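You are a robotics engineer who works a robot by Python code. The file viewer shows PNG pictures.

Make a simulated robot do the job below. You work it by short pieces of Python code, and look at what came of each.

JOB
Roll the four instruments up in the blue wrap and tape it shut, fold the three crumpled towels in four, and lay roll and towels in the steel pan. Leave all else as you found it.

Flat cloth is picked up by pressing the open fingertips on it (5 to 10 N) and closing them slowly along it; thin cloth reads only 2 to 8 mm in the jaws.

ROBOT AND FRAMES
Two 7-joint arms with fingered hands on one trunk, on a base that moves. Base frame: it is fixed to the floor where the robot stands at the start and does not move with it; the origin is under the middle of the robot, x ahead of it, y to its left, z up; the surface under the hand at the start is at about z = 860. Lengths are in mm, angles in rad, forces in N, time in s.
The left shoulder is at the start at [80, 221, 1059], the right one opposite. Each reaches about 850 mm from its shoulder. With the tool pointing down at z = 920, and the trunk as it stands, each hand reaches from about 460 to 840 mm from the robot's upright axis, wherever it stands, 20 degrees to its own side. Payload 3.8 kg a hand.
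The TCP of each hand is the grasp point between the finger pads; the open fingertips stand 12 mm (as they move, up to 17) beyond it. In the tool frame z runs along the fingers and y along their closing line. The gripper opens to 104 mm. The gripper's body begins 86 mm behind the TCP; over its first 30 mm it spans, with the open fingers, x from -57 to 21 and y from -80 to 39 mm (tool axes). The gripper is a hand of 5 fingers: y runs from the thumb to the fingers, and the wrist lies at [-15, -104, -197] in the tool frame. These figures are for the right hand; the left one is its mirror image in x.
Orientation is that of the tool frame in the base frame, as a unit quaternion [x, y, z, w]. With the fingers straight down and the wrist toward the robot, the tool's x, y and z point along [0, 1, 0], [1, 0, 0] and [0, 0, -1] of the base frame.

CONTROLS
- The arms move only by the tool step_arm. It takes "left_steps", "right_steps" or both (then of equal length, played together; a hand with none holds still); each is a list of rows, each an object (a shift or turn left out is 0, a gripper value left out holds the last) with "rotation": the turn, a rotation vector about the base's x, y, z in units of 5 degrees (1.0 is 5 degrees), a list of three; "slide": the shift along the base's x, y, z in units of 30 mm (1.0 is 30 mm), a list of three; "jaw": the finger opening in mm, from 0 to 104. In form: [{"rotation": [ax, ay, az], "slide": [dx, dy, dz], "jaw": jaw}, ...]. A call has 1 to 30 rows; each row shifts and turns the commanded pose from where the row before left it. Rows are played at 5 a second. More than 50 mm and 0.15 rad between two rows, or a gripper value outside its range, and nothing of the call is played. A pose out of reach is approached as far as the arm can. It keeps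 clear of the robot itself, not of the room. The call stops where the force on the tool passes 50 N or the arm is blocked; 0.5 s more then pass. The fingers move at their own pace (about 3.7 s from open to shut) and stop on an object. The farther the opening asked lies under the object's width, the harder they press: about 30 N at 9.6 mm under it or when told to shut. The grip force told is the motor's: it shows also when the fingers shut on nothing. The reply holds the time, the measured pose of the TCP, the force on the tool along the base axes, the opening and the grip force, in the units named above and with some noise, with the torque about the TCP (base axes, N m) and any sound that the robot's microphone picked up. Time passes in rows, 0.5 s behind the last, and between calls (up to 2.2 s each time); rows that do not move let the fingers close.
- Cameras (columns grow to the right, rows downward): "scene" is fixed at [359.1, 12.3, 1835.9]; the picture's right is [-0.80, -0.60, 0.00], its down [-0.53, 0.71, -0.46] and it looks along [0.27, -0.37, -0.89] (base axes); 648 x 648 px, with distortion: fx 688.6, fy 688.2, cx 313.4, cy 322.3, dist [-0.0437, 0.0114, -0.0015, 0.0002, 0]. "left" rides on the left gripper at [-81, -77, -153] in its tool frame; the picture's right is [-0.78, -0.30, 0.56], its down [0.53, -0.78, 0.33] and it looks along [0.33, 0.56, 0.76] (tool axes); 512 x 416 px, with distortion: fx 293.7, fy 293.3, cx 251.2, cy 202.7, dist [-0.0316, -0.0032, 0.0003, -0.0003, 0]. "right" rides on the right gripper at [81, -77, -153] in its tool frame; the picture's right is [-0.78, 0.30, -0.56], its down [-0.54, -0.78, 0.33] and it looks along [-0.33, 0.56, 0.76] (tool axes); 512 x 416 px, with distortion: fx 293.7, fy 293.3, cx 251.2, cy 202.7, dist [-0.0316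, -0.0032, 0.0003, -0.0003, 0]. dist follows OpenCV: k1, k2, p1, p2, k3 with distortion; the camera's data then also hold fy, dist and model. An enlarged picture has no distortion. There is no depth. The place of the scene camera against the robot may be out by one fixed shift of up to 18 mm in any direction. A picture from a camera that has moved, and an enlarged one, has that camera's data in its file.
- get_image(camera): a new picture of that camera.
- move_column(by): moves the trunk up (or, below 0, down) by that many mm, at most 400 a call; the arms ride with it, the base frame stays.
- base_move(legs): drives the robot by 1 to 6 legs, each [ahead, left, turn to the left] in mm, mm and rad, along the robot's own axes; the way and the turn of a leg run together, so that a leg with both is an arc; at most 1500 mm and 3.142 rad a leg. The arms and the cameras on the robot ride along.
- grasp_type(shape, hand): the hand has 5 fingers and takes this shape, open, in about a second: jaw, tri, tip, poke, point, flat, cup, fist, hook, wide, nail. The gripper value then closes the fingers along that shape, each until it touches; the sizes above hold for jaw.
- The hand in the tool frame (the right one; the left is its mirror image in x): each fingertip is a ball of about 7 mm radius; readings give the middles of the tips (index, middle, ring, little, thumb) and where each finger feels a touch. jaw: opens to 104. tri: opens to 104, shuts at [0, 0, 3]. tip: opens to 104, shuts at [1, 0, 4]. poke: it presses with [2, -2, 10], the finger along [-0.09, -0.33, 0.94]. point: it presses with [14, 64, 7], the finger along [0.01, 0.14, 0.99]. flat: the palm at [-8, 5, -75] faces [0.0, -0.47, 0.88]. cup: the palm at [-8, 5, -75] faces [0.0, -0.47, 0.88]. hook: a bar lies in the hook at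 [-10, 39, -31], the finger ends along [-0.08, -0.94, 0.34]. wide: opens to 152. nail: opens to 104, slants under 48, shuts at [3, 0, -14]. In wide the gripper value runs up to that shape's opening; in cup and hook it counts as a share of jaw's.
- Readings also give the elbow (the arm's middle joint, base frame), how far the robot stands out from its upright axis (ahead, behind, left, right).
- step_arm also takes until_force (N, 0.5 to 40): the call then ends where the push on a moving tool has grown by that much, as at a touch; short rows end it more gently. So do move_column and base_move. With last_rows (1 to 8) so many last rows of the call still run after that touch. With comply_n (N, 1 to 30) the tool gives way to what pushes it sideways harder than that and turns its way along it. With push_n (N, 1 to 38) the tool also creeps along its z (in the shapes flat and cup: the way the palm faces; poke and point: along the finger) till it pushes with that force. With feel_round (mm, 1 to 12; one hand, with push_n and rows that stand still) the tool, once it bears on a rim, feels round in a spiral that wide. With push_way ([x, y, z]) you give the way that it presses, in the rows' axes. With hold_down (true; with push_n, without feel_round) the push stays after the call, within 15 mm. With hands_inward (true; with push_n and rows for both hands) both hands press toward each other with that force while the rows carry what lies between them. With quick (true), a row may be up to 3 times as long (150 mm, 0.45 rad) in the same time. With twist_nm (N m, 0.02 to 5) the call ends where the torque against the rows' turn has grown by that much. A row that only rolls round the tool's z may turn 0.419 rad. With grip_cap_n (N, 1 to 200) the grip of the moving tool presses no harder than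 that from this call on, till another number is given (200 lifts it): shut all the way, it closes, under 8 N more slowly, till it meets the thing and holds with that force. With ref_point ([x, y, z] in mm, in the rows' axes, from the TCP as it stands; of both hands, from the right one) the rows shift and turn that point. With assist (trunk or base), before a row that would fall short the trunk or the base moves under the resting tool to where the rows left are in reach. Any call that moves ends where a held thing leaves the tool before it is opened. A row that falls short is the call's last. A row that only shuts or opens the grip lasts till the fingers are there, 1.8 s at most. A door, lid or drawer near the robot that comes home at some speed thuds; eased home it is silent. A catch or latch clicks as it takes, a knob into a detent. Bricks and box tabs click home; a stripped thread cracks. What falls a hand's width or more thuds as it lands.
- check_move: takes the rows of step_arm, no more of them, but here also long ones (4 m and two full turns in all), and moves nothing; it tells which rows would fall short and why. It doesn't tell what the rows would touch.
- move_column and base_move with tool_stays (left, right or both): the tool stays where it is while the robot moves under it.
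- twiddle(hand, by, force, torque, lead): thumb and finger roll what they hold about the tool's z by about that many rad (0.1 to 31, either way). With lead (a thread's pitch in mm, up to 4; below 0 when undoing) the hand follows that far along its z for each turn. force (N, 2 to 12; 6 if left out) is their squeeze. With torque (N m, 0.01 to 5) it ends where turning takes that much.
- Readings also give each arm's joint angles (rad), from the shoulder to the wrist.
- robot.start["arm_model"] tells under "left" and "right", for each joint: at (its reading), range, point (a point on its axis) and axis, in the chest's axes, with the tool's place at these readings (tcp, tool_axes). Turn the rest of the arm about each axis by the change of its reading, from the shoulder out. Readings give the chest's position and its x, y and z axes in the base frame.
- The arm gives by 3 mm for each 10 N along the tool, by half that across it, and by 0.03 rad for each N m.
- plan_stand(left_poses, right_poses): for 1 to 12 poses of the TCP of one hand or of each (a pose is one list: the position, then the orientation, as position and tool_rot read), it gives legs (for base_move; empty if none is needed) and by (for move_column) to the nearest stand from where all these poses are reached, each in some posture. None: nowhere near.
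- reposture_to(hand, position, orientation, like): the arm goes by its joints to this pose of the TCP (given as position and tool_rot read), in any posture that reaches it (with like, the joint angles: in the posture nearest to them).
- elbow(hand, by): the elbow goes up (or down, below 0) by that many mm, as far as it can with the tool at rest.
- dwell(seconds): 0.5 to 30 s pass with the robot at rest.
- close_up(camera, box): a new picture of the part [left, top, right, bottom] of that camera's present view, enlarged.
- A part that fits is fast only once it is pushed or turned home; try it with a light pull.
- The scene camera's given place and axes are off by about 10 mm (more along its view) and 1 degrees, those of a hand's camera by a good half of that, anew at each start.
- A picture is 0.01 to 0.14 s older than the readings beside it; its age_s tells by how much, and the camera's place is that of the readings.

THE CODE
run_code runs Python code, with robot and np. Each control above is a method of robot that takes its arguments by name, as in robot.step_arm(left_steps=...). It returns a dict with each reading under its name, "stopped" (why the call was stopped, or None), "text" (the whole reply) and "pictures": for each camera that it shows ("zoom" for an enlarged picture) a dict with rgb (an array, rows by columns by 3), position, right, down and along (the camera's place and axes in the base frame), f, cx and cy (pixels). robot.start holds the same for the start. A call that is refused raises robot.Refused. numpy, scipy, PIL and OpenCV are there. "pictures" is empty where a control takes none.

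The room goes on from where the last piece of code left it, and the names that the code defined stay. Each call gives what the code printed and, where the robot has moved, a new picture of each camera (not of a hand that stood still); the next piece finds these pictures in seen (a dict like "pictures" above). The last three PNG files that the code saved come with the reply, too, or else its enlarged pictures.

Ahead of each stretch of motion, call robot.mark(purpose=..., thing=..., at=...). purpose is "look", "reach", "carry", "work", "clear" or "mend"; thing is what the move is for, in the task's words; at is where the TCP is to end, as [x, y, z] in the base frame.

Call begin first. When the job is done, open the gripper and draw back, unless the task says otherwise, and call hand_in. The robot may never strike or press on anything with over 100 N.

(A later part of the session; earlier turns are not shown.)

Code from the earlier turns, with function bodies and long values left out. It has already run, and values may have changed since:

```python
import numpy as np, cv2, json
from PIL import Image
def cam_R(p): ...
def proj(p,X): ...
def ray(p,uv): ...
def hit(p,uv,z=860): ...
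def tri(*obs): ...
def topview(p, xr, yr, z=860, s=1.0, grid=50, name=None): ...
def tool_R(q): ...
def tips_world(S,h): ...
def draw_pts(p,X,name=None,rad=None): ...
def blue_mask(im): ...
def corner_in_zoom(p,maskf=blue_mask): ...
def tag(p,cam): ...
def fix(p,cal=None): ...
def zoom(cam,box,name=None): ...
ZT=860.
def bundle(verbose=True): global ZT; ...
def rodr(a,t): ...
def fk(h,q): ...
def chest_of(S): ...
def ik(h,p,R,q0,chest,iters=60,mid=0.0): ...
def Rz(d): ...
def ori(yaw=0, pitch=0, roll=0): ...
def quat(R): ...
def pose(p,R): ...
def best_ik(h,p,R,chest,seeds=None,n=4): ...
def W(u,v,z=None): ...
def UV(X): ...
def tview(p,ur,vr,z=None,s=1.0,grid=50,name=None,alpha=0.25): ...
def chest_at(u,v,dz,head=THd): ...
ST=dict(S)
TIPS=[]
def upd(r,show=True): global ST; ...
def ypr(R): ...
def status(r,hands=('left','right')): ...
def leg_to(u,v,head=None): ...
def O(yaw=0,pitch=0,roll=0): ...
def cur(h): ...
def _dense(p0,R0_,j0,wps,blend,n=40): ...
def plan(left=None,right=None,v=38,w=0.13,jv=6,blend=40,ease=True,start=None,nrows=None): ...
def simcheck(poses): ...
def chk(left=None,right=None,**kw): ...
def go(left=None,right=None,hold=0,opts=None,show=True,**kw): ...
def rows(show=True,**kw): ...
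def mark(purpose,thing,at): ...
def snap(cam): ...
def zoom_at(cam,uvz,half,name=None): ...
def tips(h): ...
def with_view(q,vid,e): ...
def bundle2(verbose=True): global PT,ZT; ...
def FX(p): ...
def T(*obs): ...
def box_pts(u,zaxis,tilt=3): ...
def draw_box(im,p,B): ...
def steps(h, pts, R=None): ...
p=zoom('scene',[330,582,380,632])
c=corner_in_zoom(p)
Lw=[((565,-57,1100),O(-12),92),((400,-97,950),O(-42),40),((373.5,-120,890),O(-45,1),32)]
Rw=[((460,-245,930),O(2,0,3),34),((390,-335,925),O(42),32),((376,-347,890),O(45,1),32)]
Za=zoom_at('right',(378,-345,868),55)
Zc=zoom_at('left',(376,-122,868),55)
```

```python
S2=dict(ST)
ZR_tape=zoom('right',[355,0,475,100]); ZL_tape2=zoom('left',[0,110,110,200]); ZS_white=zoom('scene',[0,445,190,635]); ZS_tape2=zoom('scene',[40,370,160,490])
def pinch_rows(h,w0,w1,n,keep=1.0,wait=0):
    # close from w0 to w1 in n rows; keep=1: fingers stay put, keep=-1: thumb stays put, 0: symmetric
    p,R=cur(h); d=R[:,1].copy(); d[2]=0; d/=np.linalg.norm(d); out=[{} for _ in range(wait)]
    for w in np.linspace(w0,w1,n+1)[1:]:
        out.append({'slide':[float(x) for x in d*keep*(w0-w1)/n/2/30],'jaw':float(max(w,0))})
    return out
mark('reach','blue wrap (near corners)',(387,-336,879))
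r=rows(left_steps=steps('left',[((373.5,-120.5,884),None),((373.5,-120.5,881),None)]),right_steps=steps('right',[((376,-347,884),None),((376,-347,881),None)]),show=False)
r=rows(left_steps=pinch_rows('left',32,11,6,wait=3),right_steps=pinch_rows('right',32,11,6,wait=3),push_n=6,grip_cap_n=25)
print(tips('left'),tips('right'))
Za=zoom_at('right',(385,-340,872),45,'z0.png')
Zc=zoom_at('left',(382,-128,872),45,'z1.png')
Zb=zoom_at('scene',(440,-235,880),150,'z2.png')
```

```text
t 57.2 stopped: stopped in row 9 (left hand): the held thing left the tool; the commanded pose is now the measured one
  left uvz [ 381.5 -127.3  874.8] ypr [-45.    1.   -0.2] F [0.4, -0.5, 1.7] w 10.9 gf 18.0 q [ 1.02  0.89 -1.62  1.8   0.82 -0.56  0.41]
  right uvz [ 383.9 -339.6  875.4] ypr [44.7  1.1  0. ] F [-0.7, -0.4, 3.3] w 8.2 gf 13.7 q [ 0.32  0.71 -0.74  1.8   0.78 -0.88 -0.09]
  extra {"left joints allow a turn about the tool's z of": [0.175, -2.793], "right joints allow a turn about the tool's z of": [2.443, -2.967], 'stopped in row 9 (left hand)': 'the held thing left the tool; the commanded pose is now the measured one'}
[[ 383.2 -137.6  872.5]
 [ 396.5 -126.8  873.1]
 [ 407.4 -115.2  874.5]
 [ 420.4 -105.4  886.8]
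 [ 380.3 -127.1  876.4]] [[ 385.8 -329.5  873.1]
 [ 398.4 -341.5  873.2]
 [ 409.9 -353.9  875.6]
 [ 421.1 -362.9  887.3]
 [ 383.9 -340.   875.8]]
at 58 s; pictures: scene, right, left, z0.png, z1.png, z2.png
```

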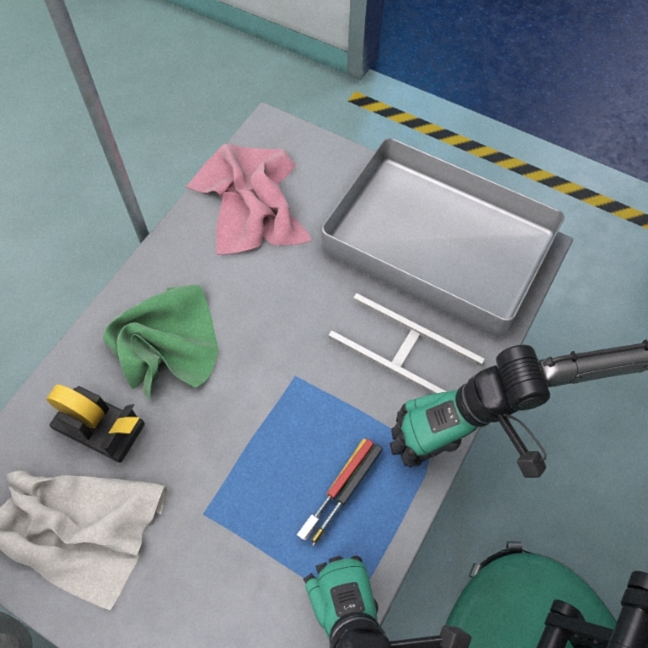

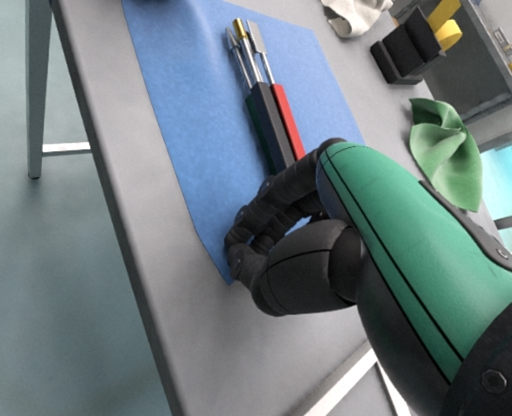

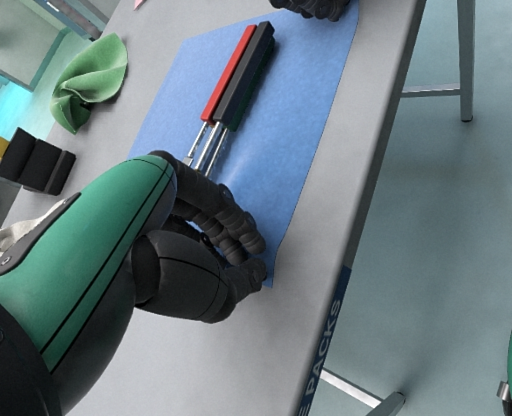

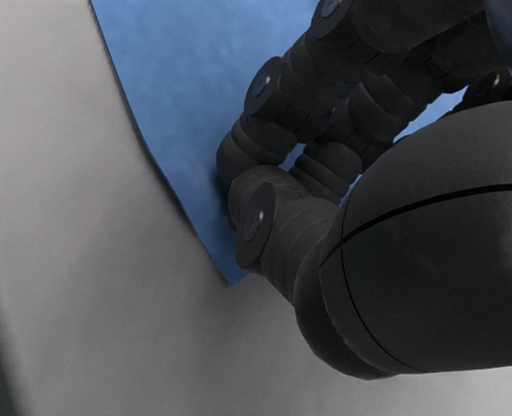

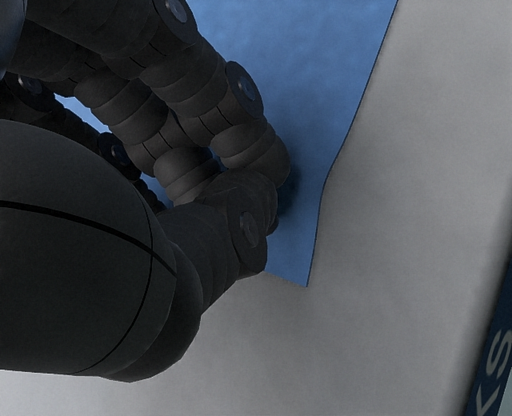

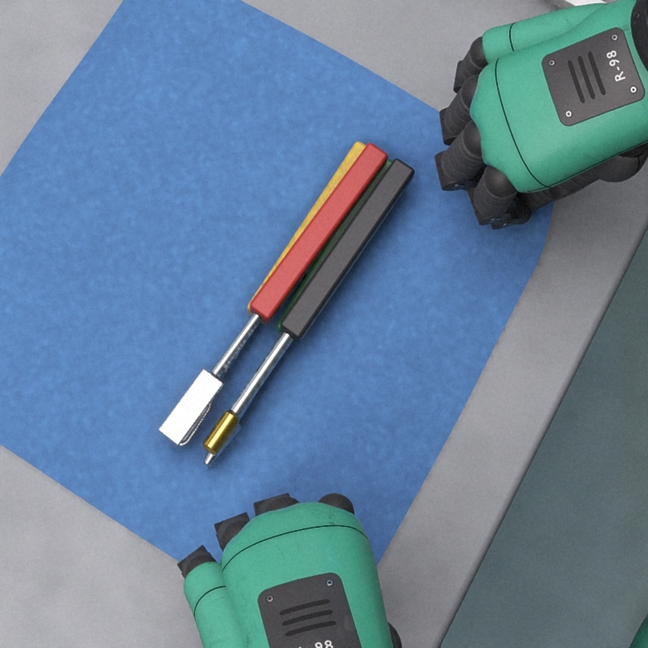

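```python
print(r['text'])
print('R corner',UV(hit(fix(Za),(232,287),866.5)).round(1),'L corner',UV(hit(fix(Zc),(307,287),866.5)).round(1))
Image.fromarray(ZR_tape['rgb']).save('z0.png'); Image.fromarray(ZS_white['rgb']).save('z1.png')
zoom('left',[170,10,330,210],'z2.png');
```

```text
t: 57.2
left_position: [391.1, -93.9, 874.8]
left_tool_rot: [0.907, 0.422, 0.002, 0.009]
left_wrist_force: [0.4, -0.5, 1.7]
left_moment: [0.02, 0.01, 0.0]
left_grip_width: 10.9
left_grip_force: 18.0
left_shape: jaw
left_fingertips: [[-6.1, 8.4, 2.5], [11.0, 10.2, 1.8], [26.8, 9.7, 0.4], [42.9, 12.2, -12.0], [-0.8, -1.0, -1.6]]
left_joint angles: [1.019, 0.888, -1.625, 1.801, 0.82, -0.555, 0.41]
left_elbow: [119.0, 212.0, 1205.0]
right_position: [411.8, -305.2, 875.4]
right_tool_rot: [0.345, 0.939, 0.009, 0.003]
right_wrist_force: [-0.7, -0.4, 3.3]
right_moment: [0.04, 0.0, 0.03]
right_grip_width: 8.2
right_grip_force: 13.7
right_shape: jaw
right_fingertips: [[5.9, 8.4, 2.5], [-11.6, 8.9, 2.4], [-28.5, 8.4, -0.1], [-42.7, 10.3, -11.7], [-0.3, -0.3, -0.4]]
right_joint angles: [0.323, 0.709, -0.74, 1.803, 0.785, -0.885, -0.094]
right_elbow: [110.1, -617.1, 1099.9]
left joints allow a turn about the tool's z of: [0.175, -2.793]
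right joints allow a turn about the tool's z of: [2.443, -2.967]
trunk travel left (down, up): [-388.0, 69.0]
robot x, y, heading: [-31.0, -232.8, 0.09]
stands out: [500.0, 360.0, 500.0, 480.0]
chest position: [-56.7, -234.5, 1317.7]
chest axes: [[0.996, 0.0885, -0.0137], [-0.0885, 0.9961, 0.0], [0.0136, 0.0012, 0.9999]]
stopped in row 9 (left hand): the held thing left the tool; the commanded pose is now the measured one
R corner [ 376.1 -354.   866.5] L corner [ 366.4 -116.5  866.5]
at 59 s; pictures: z0.png, z1.png, z2.png
```

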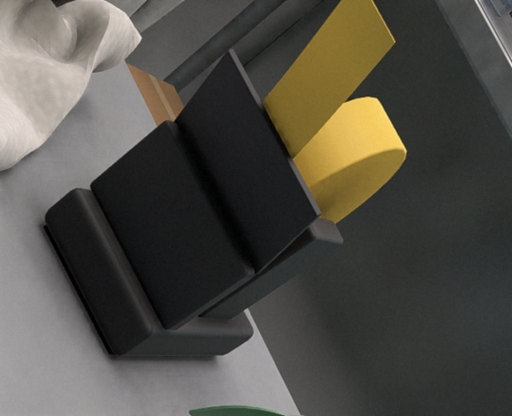

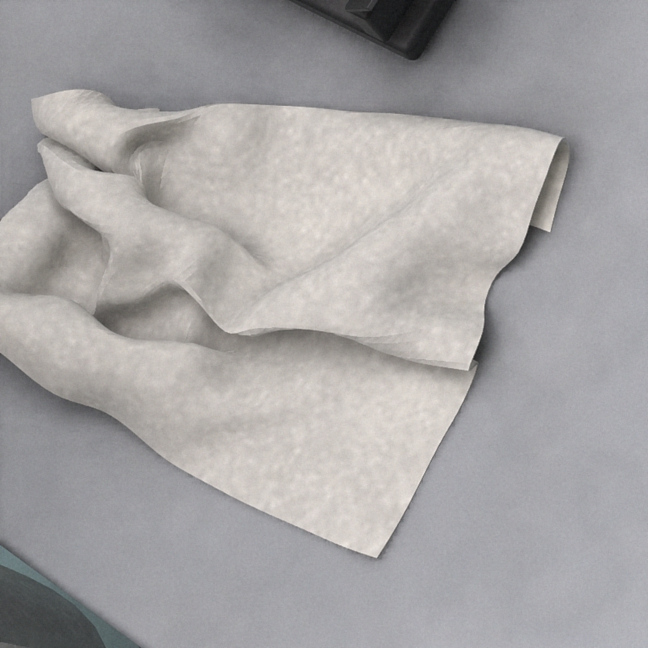

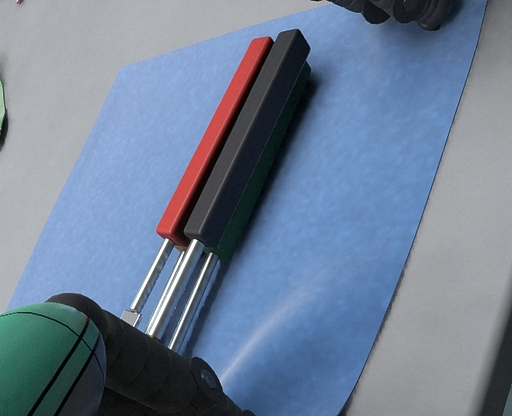

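```python
r=rows(left_steps=[{'jaw':0},{}],right_steps=[{'jaw':0},{}],push_n=6,grip_cap_n=25)
print(r['left_fingertips'],r['right_fingertips'])
up=[{'slide':[0,0,4/30]}]*3
r=rows(left_steps=up,right_steps=up)
print(r['left_fingertips'],r['right_fingertips'])
Za=zoom_at('right',(385,-340,875),45,'z0.png')
Zc=zoom_at('left',(382,-128,875),45,'z1.png')
```

```text
t 60.4 stopped: None
  left uvz [ 381.3 -127.3  876.3] ypr [-45.    1.   -0.2] F [-0.4, 0.3, 5.3] w 0.0 gf 25.1 q [ 1.02  0.89 -1.62  1.8   0.83 -0.56  0.41]
  right uvz [ 383.5 -339.1  875.9] ypr [44.8  1.2  0.2] F [-0.9, -0.1, 4.3] w 2.7 gf 24.0 q [ 0.32  0.71 -0.74  1.8   0.79 -0.88 -0.1 ]
  extra {'left_mean force': [-0.33, 0.01, 4.87], 'right_mean force': [-1.17, -0.72, 6.4], "left joints allow a turn about the tool's z of": [0.175, -2.793], "right joints allow a turn about the tool's z of": [2.443, -2.967]}
[[-6.8, 4.8, 4.8], [7.7, -1.0, 2.8], [26.4, -0.7, 0.4], [43.9, 2.7, -12.4], [-0.4, -1.2, 2.2]] [[6.3, 8.2, 3.2], [-10.1, 5.3, 1.8], [-27.8, 3.8, 0.3], [-43.0, 5.8, -11.6], [-0.1, 2.9, -1.3]]
t 61.5 stopped: stopped in row 3 (right hand): the held thing left the tool; the commanded pose is now the measured one
  left uvz [ 381.9 -127.1  886.1] ypr [-45.    0.9  -0.2] F [0.1, -0.1, 0.0] w 0.0 gf 24.4 q [ 1.04  0.9  -1.62  1.83  0.84 -0.58  0.4 ]
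  right uvz [ 384.  -339.8  885.4] ypr [44.7  1.   0.2] F [0.2, -0.1, -0.2] w 0.0 gf 0.1 q [ 0.33  0.72 -0.73  1.83  0.79 -0.91 -0.08]
  extra {"left joints allow a turn about the tool's z of": [0.175, -2.793], "right joints allow a turn about the tool's z of": [2.443, -2.967], 'stopped in row 3 (right hand)': 'the held thing left the tool; the commanded pose is now the measured one'}
[[-6.4, 5.7, 5.1], [12.2, 1.2, 3.6], [26.9, 2.4, 0.2], [43.1, 4.2, -12.2], [1.0, -1.3, 3.0]] [[5.8, 9.3, 4.3], [-11.3, 5.8, 2.6], [-28.3, 2.6, 0.6], [-42.8, 4.0, -11.3], [-0.1, -0.9, 1.7]]
at 62 s; pictures: scene, right, left, z0.png, z1.png
```

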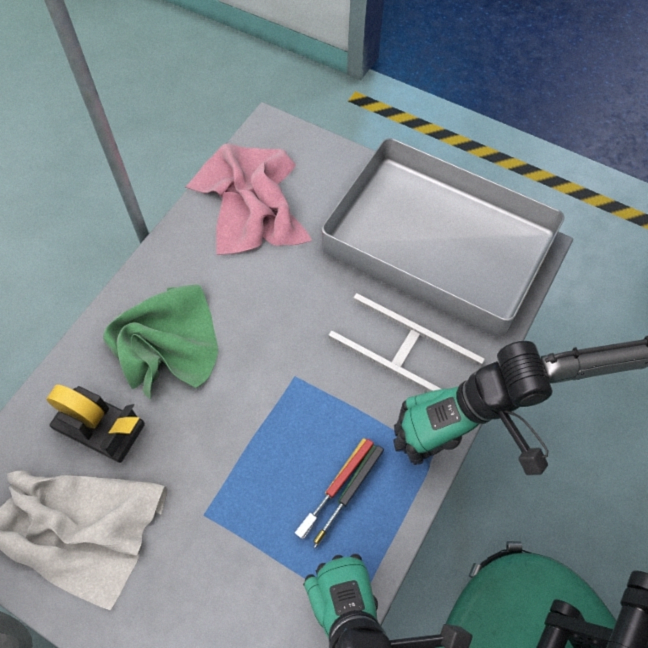

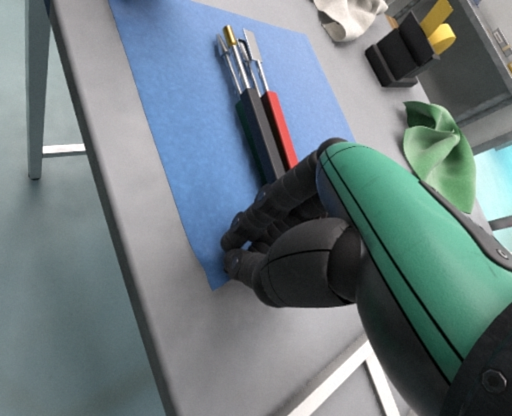

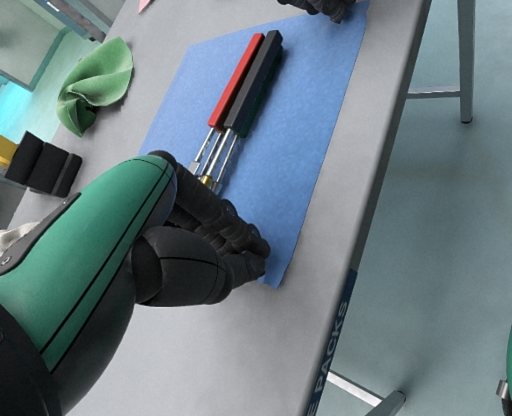

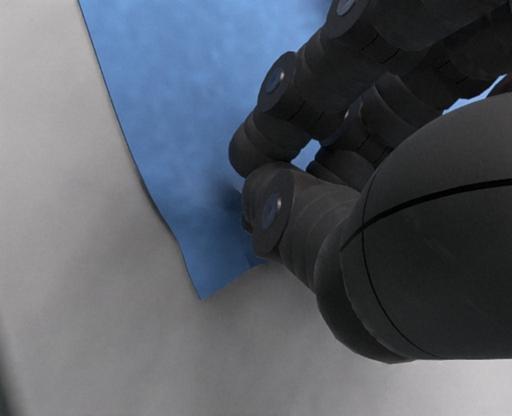

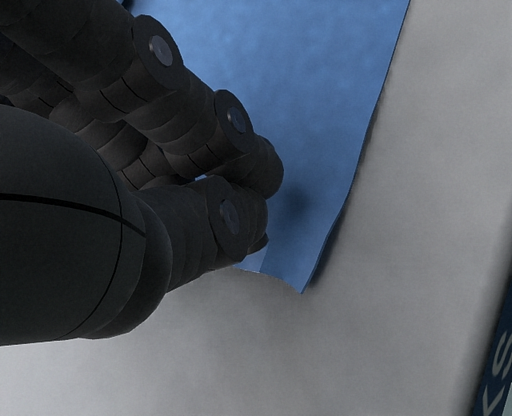

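```python
print('R corner',UV(hit(fix(Za),(201,299),866.5)).round(1),'L corner',UV(hit(fix(Zc),(302,293),866.5)).round(1))
def bright(p,name,g=0.6):
    Image.fromarray((255*(p['rgb']/255.)**g).astype(np.uint8)).resize((int(p['rgb'].shape[1]*1.5),int(p['rgb'].shape[0]*1.5)),Image.BICUBIC).save(name)
bright(zoom('left',[225,215,320,300]),'z0.png'); bright(zoom('right',[170,220,265,300]),'z1.png')
Zb=zoom_at('scene',(450,-235,880),110,'z2.png')
```

```text
R corner [ 369.6 -354.3  866.5] L corner [ 368.9 -114.5  866.5]
at 64 s; pictures: z0.png, z1.png, z2.png
```

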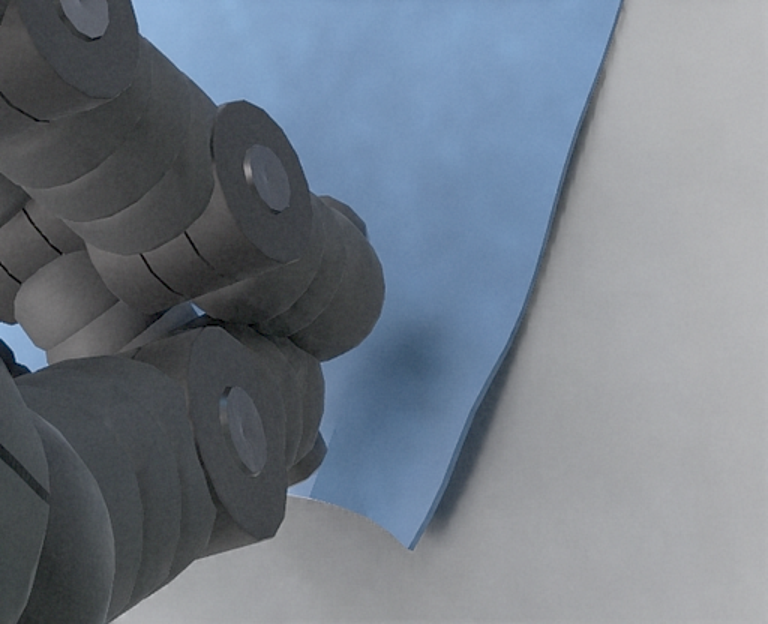

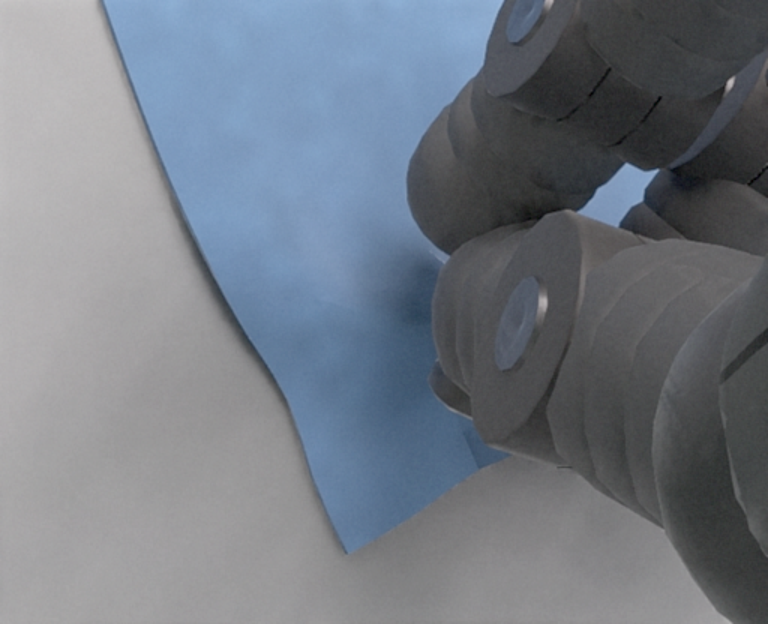

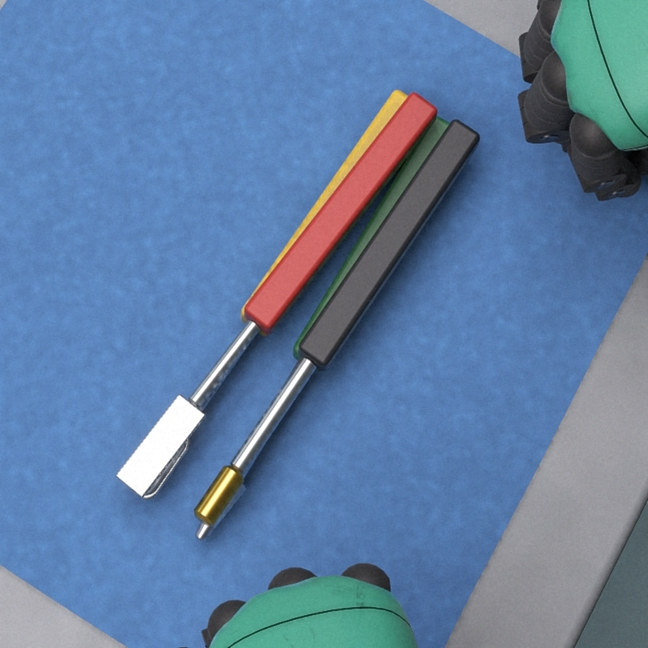

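```python
mark('mend','blue wrap (near right corner)',(394,-314,876))
Rr=O(58,4.5,-2)
r=go(right=[((384,-334,886),O(52,3,-1),22),((385,-331,881),Rr,32)],jv=5.6,hold=1,show=False)
print(tips('right'))
rr=pinch_rows('right',31,0,10,keep=0.85,wait=3)
r=rows(right_steps=rr+[{}],push_n=8,grip_cap_n=25)
print(tips('right'))
bright(zoom('right',[170,190,285,300]),'z1.png')
```

```text
[[ 391.7 -308.   878.4]
 [ 406.8 -316.5  879.6]
 [ 419.8 -326.3  884.4]
 [ 432.3 -333.2  896.4]
 [ 373.  -351.   876.2]]
t 69.0 stopped: None
  right uvz [ 394.7 -318.   875.8] ypr [57.8  5.  -2.1] F [-0.6, -0.5, 9.5] w 3.1 gf 24.6 q [ 0.4   0.69 -0.79  1.71  1.   -0.82 -0.43]
  extra {'right_touch': [[13.6, 9.1, 10.7], None, None, None, None], "right joints allow a turn about the tool's z of": [2.269, -2.793]}
[[ 392.6 -305.3  874.2]
 [ 408.9 -318.6  873.7]
 [ 421.3 -328.   877.8]
 [ 432.5 -335.6  890.1]
 [ 394.1 -316.4  876.7]]
at 69 s; pictures: scene, right, z1.png
```

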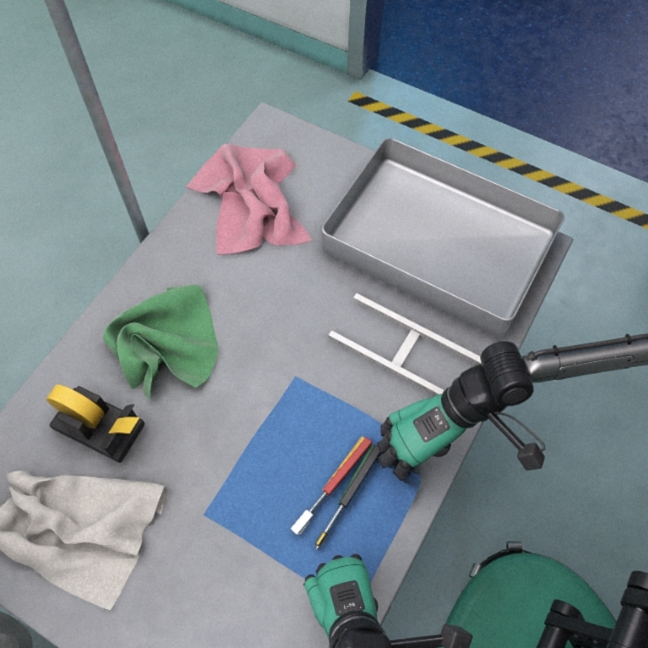

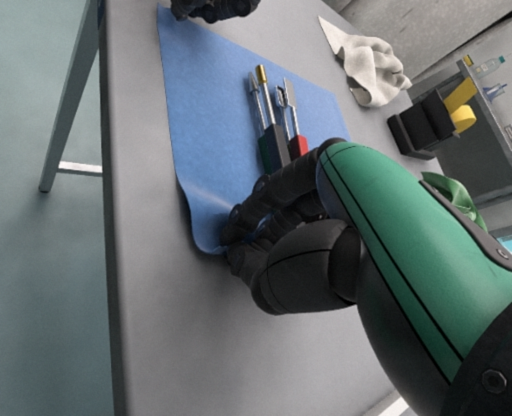

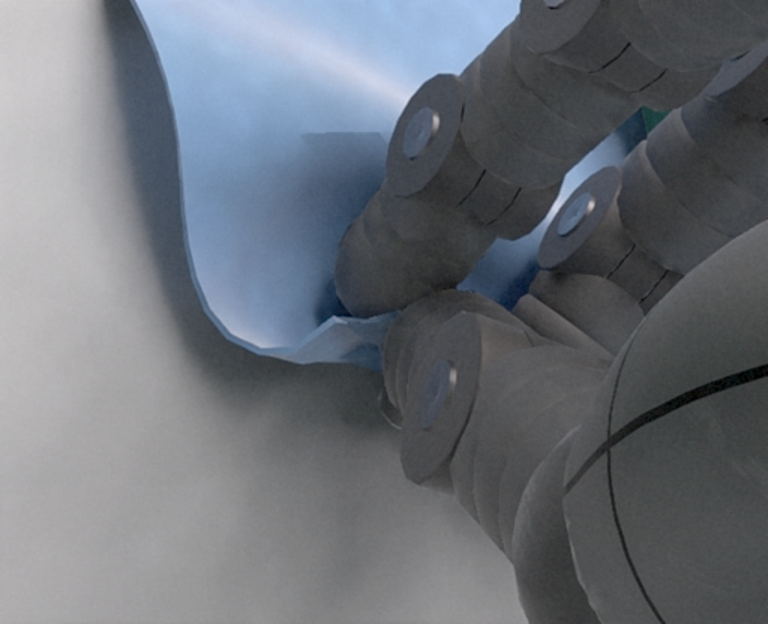

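```python
mark('work','blue wrap (fold the near flap over the instruments)',(420,-328,916))
r=go(left=[((386,-127,897),O(-45,1)),((415,-125,916),O(-50,0))],right=[((397,-321,895),O(58,3,-1)),((420,-328,916),O(58,0,0))],v=[8,12],blend=12)
Zb=zoom_at('scene',(450,-235,880),140,'z2.png')
```

```text
t 70.9 stopped: None
  left uvz [ 415.4 -124.9  916.3] ypr [-49.8  -0.   -0.1] F [-0.1, -0.2, -0.2] w 0.0 gf 3.5 q [ 1.16  0.86 -1.63  1.74  1.15 -0.6   0.11]
  right uvz [ 418.6 -329.5  911.4] ypr [58.3 -0.4  0. ] F [0.2, 0.1, -0.1] w 0.4 gf 24.6 q [ 0.54  0.66 -0.79  1.66  1.06 -1.02 -0.42]
  extra {"left joints allow a turn about the tool's z of": [2.793, -2.967], "right joints allow a turn about the tool's z of": [2.443, -2.618]}
at 71 s; pictures: scene, right, left, z2.png
```

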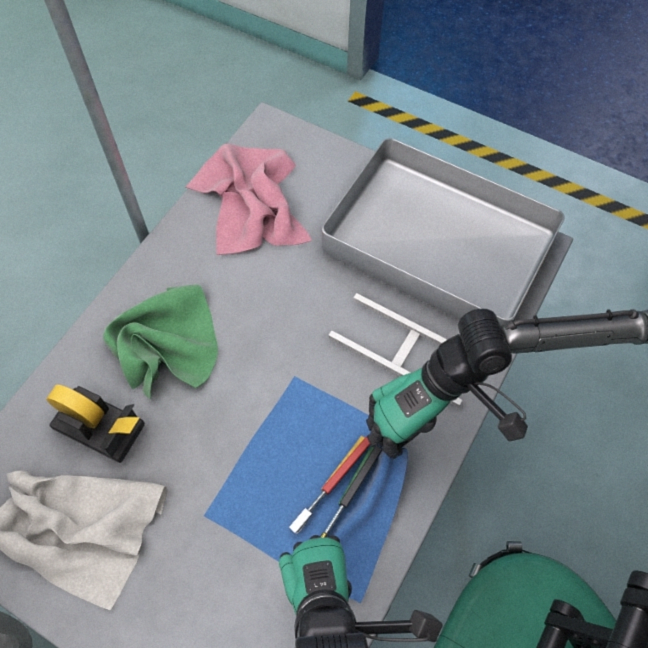

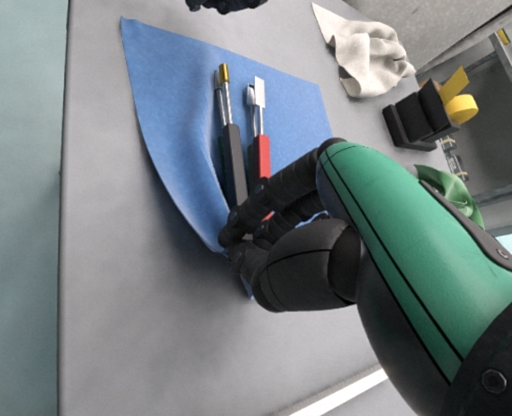

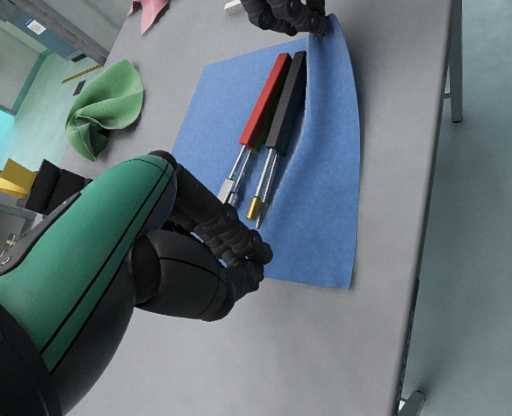

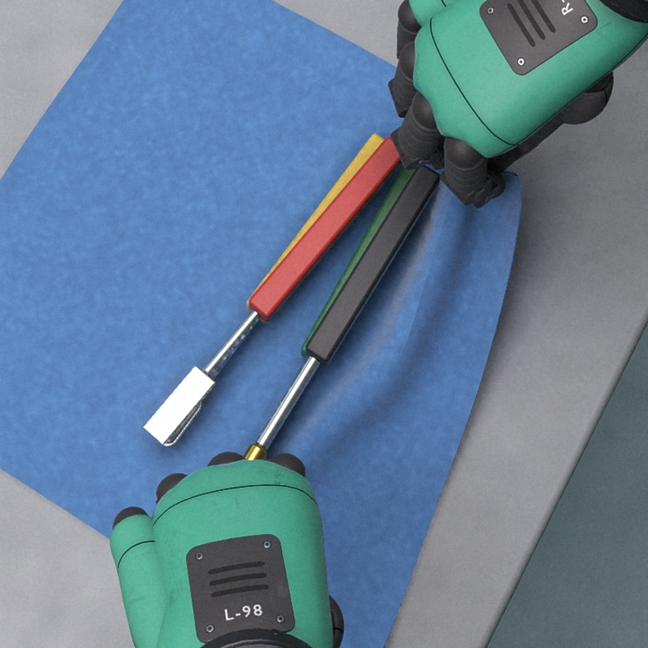

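```python
PL=snap('left'); PR=snap('right')
print('L corner',UV(hit(fix(PL),(350,289),866.5)).round(1),UV(hit(fix(PR),(121,17),866.5)).round(1))
print('cone',UV(hit(fix(PL),(258,228),872)).round(1),'gold',UV(hit(fix(PL),(251,218),884)).round(1))
tview(PL,(320,630),(-380,-80),z=870,s=2.5,grid=20,name='t0.png');
```

```text
L corner [ 366.8 -125.1  866.5] [ 359.9 -116.1  866.5]
cone [ 450.1 -153.3  872. ] gold [ 450.9 -158.5  884. ]
at 71 s; pictures: t0.png
```

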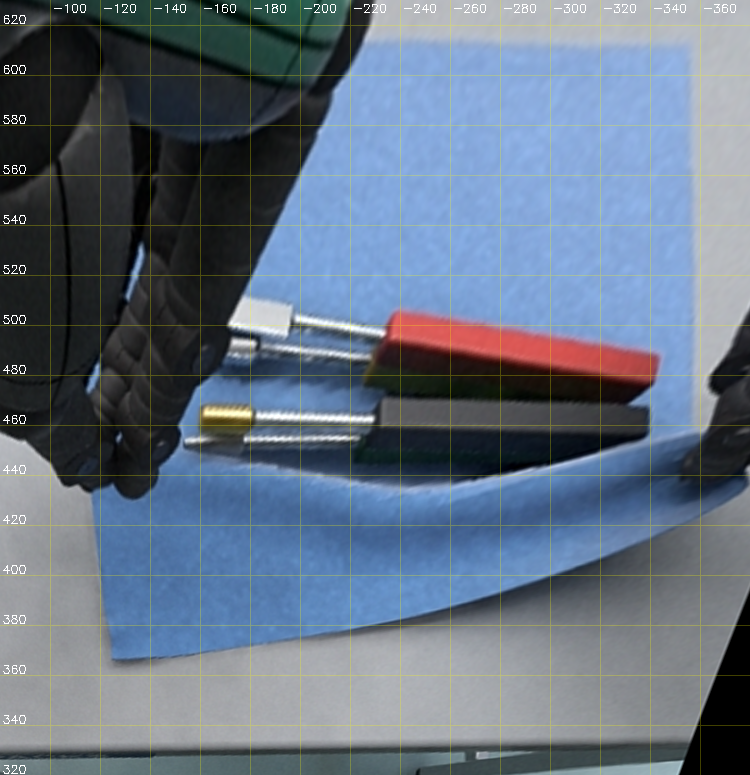

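```python
c=T((PL,(350,289)),(PR,(121,17))); print(c)
mark('mend','blue wrap (near left corner)',(388,-156,876))
Rl=O(-56,4.5,2)
r=go(left=[((392,-137,903),O(-54,3,1),26),((380.5,-142.5,888),Rl,33),((380.5,-142.5,881),Rl,33)],jv=6,v=16,blend=10,show=False)
print(tips('left'))
r=rows(left_steps=pinch_rows('left',32,0,10,keep=0.85,wait=3)+[{}],push_n=8,grip_cap_n=25)
print(tips('left'))
bright(zoom('left',[215,190,340,300]),'z1.png')
Zb=zoom_at('scene',(450,-235,880),140,'z2.png')
```

```text
(array([ 361. , -125.2,  875.1]), array([2.9, 2.9]))
[[ 389.2 -166.7  879.2]
 [ 402.1 -155.7  878.4]
 [ 415.1 -148.1  884. ]
 [ 430.1 -140.1  896.6]
 [ 367.8 -122.   875.7]]
t 76.1 stopped: None
  left uvz [ 389.1 -155.7  875.8] ypr [-56.2   5.    1.9] F [-0.5, 0.7, 6.9] w 3.9 gf 25.0 q [ 1.04  0.83 -1.64  1.73  1.   -0.45  0.1 ]
  extra {'left_touch': [[-3.2, 12.2, 11.7], None, None, None, None], "left joints allow a turn about the tool's z of": [0.0, -2.618]}
[[ 394.4 -164.6  871.9]
 [ 400.4 -153.1  874.5]
 [ 413.1 -143.2  876. ]
 [ 425.9 -134.9  889.2]
 [ 389.4 -153.9  876.5]]
at 76 s; pictures: scene, left, z1.png, z2.png
```

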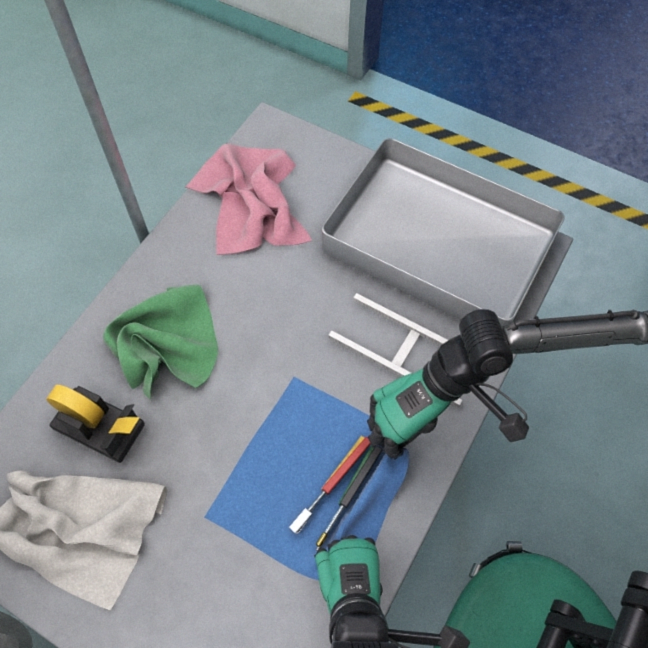

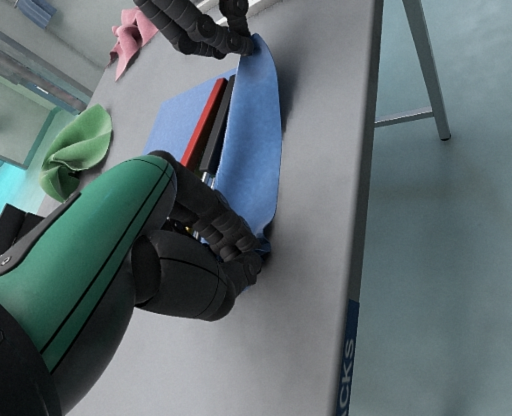

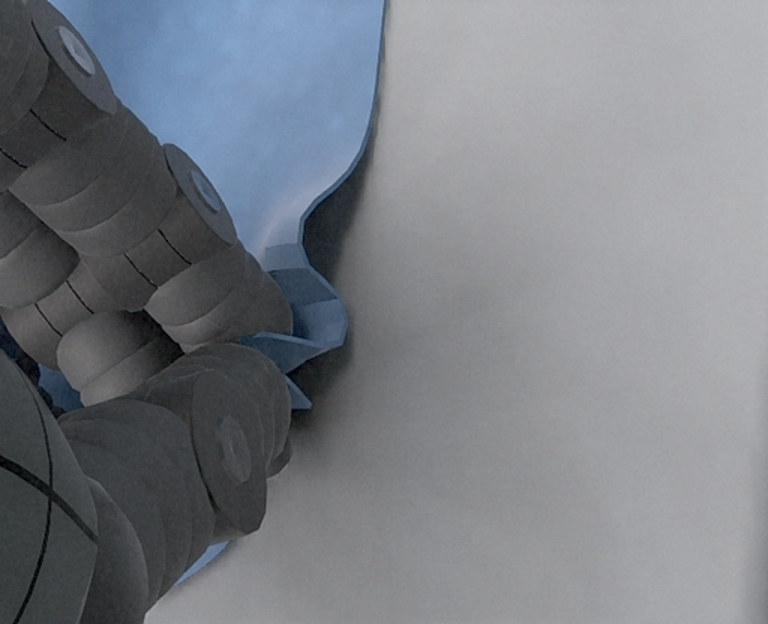

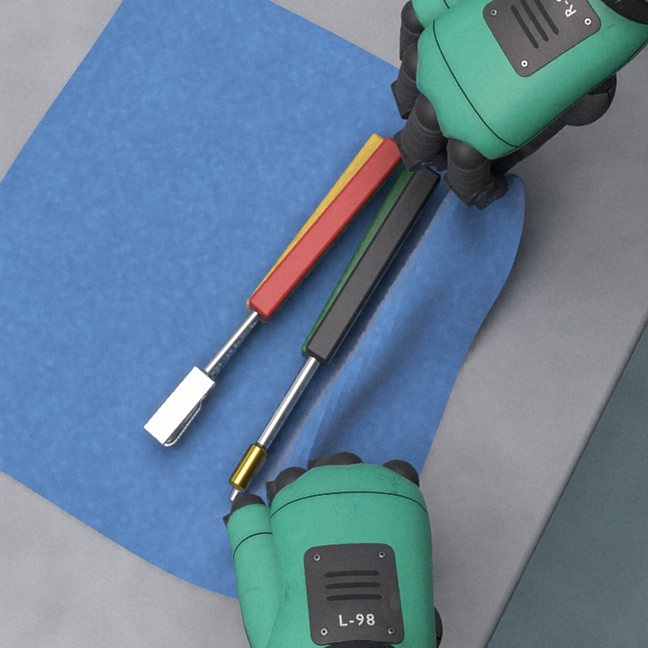

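```python
mark('work','blue wrap (fold the near flap over the instruments)',(490,-328,915))
r=go(left=[((395,-150,900),O(-56,3,1)),((425,-143,921),O(-60,0,0)),((455,-142,924),O(-68,0,0)),((488,-142,919),O(-75,0,0))],
     right=[((420,-329,913),O(58,0,0)),((428,-329,917),O(60,0,0)),((455,-329,921),O(68,0,0)),((485,-329,916),O(75,0,0))],v=[9,11,9,8],blend=12)
Zb=zoom_at('scene',(470,-235,880),140,'z2.png')
```

```text
t 79.6 stopped: None
  left uvz [ 486.9 -140.8  915. ] ypr [-74.8  -0.7   0. ] F [0.1, -0.2, 0.0] w 2.7 gf 24.8 q [ 1.16  0.56 -1.5   1.16  1.82 -0.84 -0.94]
  right uvz [ 485.4 -328.5  915.5] ypr [74.6 -0.1  0.2] F [-0.1, 0.3, -0.1] w 0.4 gf 25.1 q [ 0.78  0.45 -0.8   1.18  1.32 -1.16 -0.96]
  extra {"left joints allow a turn about the tool's z of": [0.698, -0.349], "right joints allow a turn about the tool's z of": [3.142, -0.698]}
at 80 s; pictures: scene, right, left, z2.png
```

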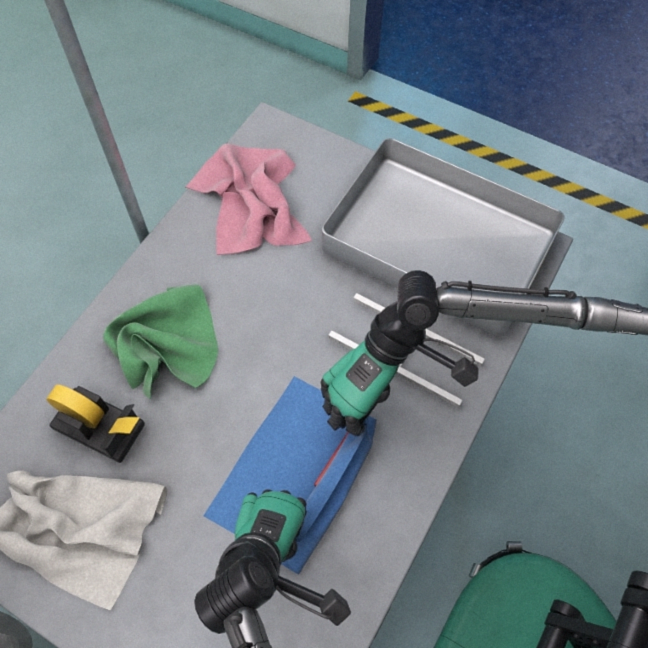

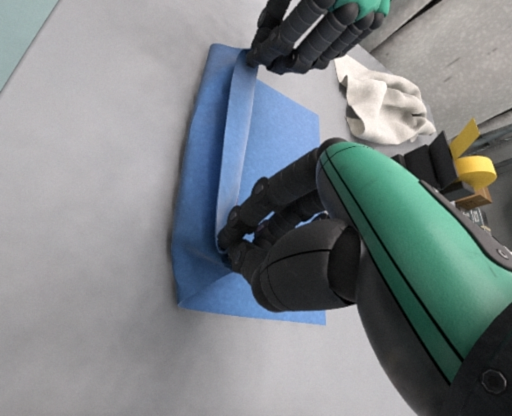

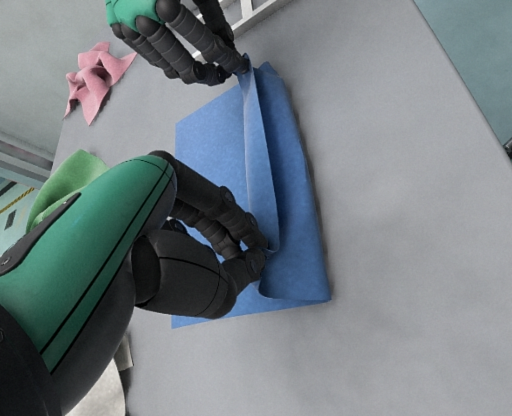

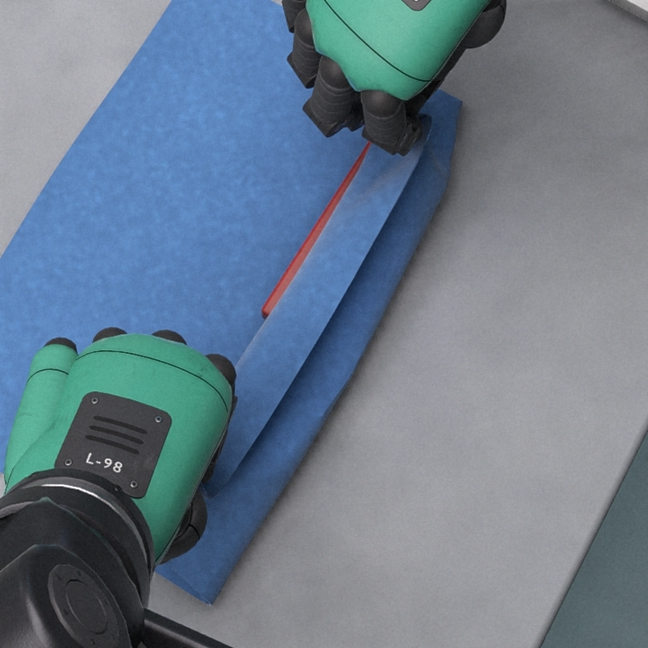

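```python
tview(Zb,(380,630),(-380,-80),z=880,s=2.5,grid=20,name='t0.png')
bright(zoom('left',[190,30,370,330]),'z0.png',0.8); bright(zoom('right',[140,30,340,330]),'z1.png',0.8)
```

```text
at 80 s; pictures: t0.png, z0.png, z1.png
```

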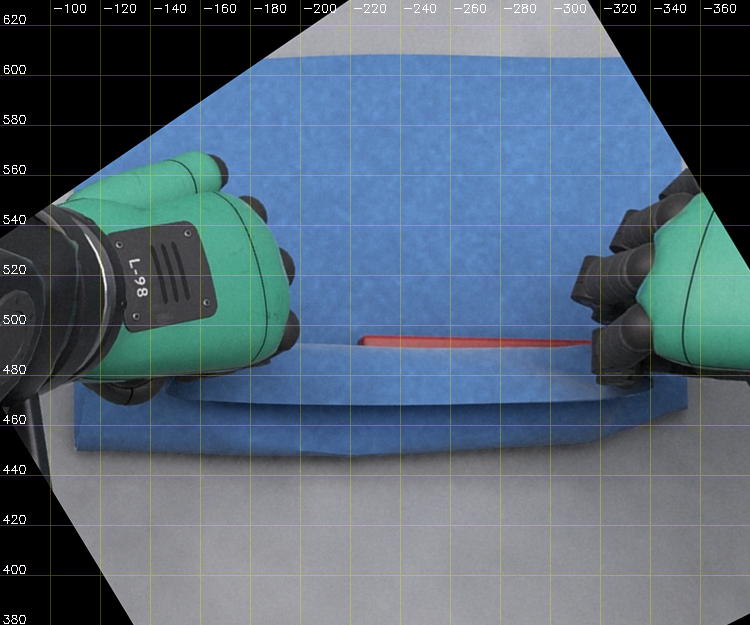

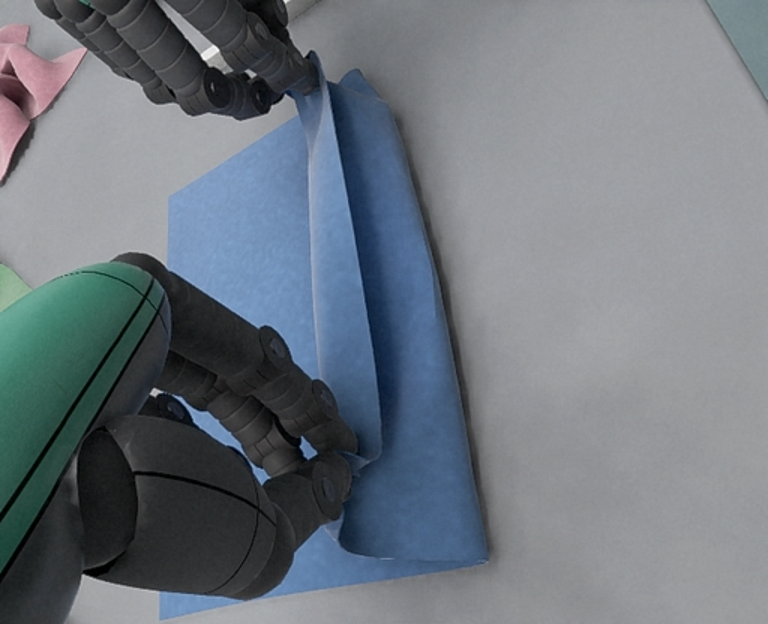

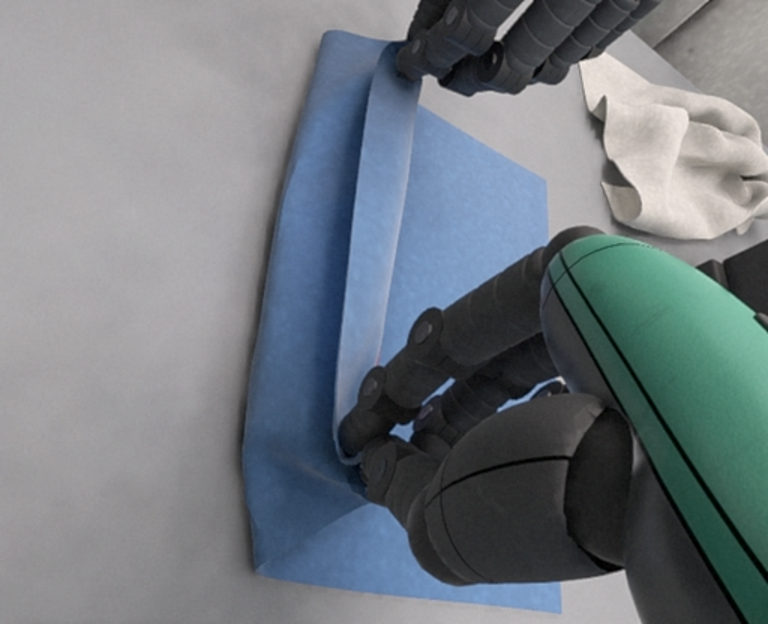

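```python
print(UV(O(85,0,-20)[:,2]).round(2),UV(O(85,0,20)[:,2]).round(2))
mark('work','blue wrap (draw the flap down in front of the instruments)',(517,-330,898))
Lw=[((505,-140,914),O(-80,0,-10)),((518,-139,901),O(-82,0,-18))]
Rw=[((503,-329,913),O(80,0,10)),((516,-330,900),O(82,0,18))]
chk(left=Lw,right=Rw,v=7,blend=10)
```

```text
[ 0.34 -0.03 -0.94] [-0.34  0.03 -0.94]
 sim left err 37.1 margin 0.08 q [ 1.19  0.02 -1.18  0.11  1.85 -1.4  -1.43] elbow [ 238.  -28. 1216.]
 sim right err 41.3 margin 0.0 q [ 1.2   0.   -0.82  0.03  1.48 -1.43 -1.48] elbow [ 242. -428. 1227.]
 rows 7
left hand would fall short: row 5, 6, 7 (row 5: the arm is stretched; short by 5.0 mm and 0.035 rad; the last pose is in reach with the trunk moved by -200.0 mm; with assist the robot looks for a place from which the rows are in reach)
right hand would fall short: row 5, 6, 7 (row 5: the arm is stretched; short by 4.0 mm and 0.017 rad; the last pose is in reach with the trunk moved by -200.0 mm; with assist the robot looks for a place from which the rows are in reach)
left fingertips at the last pose, as now bent (base frame): [[524.0, -105.0, 899.0], [538.0, -96.0, 896.0], [554.0, -90.0, 892.0], [572.0, -88.0, 900.0], [527.0, -93.0, 903.0]]
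right fingertips at the last pose, as now bent (base frame): [[532.0, -276.0, 899.0], [552.0, -278.0, 894.0], [569.0, -284.0, 892.0], [586.0, -283.0, 899.0], [542.0, -282.0, 901.0]]
at 80 s; pictures: scene
```

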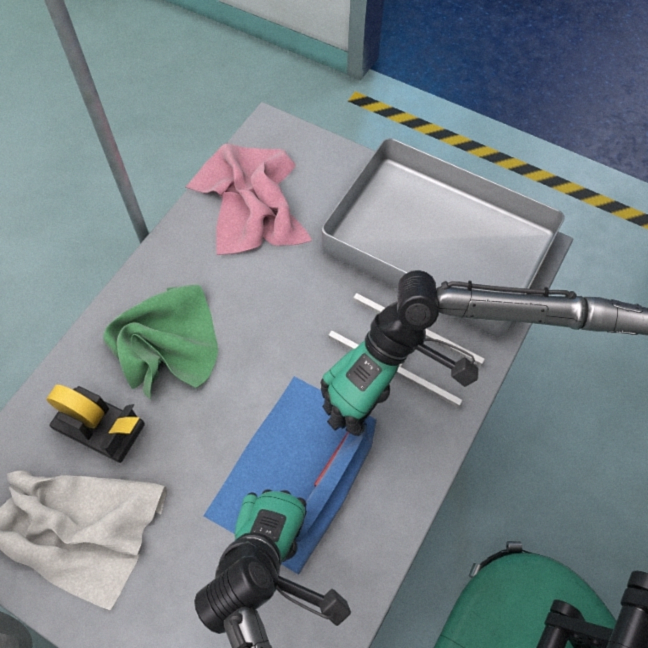

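```python
r=upd(robot.base_move(legs=[[110,0,0]],tool_stays='both')); print(r['robot x, y, heading'])
out,poses=plan(left=Lw,right=Rw,v=7,blend=10); c=robot.check_move(**out); print(c['text'])
if 'every row' in c['text']:
    r=go(left=Lw,right=Rw,v=7,blend=10)
Zb=zoom_at('scene',(490,-235,880),140,'z2.png')
tview(Zb,(380,630),(-380,-80),z=880,s=2.5,grid=20,name='t0.png');
```

```text
t 82.8 stopped: None
  left uvz [ 486.1 -141.5  914.5] ypr [-75.4  -0.7   0.1] F [0.3, -0.2, 0.0] w 2.7 gf 25.0 q [ 1.15  0.84 -1.61  1.71  1.57 -0.69 -0.6 ]
  right uvz [ 483.5 -329.3  915.3] ypr [75.  -0.   0.2] F [0.4, 0.2, -0.2] w 0.4 gf 25.1 q [ 0.51  0.71 -0.78  1.72  1.25 -1.1  -0.72]
[79.2, -223.1, 0.085]
every row is in reach
left fingertips at the last pose, as now bent (base frame): [[523.0, -105.0, 900.0], [537.0, -95.0, 897.0], [553.0, -90.0, 892.0], [571.0, -88.0, 900.0], [526.0, -93.0, 903.0]]
right fingertips at the last pose, as now bent (base frame): [[532.0, -276.0, 900.0], [552.0, -278.0, 894.0], [569.0, -284.0, 892.0], [586.0, -282.0, 899.0], [542.0, -281.0, 902.0]]
t 84.5 stopped: None
  left uvz [ 517.2 -138.5  901.3] ypr [-81.8  -0.2 -18. ] F [-0.2, -0.2, -0.1] w 2.7 gf 25.0 q [ 1.1   0.56 -1.47  1.12  2.02 -1.11 -1.03]
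  right uvz [ 515.6 -329.9  900.5] ypr [82.2 -0.1 17.9] F [0.0, 0.4, 0.1] w 0.4 gf 24.9 q [ 0.75  0.45 -0.81  1.13  1.49 -1.4  -1.  ]
  extra {"left joints allow a turn about the tool's z of": [0.524, -3.316], "right joints allow a turn about the tool's z of": [3.316, -0.524]}
at 84 s; pictures: scene, right, left, z2.png, t0.png
```

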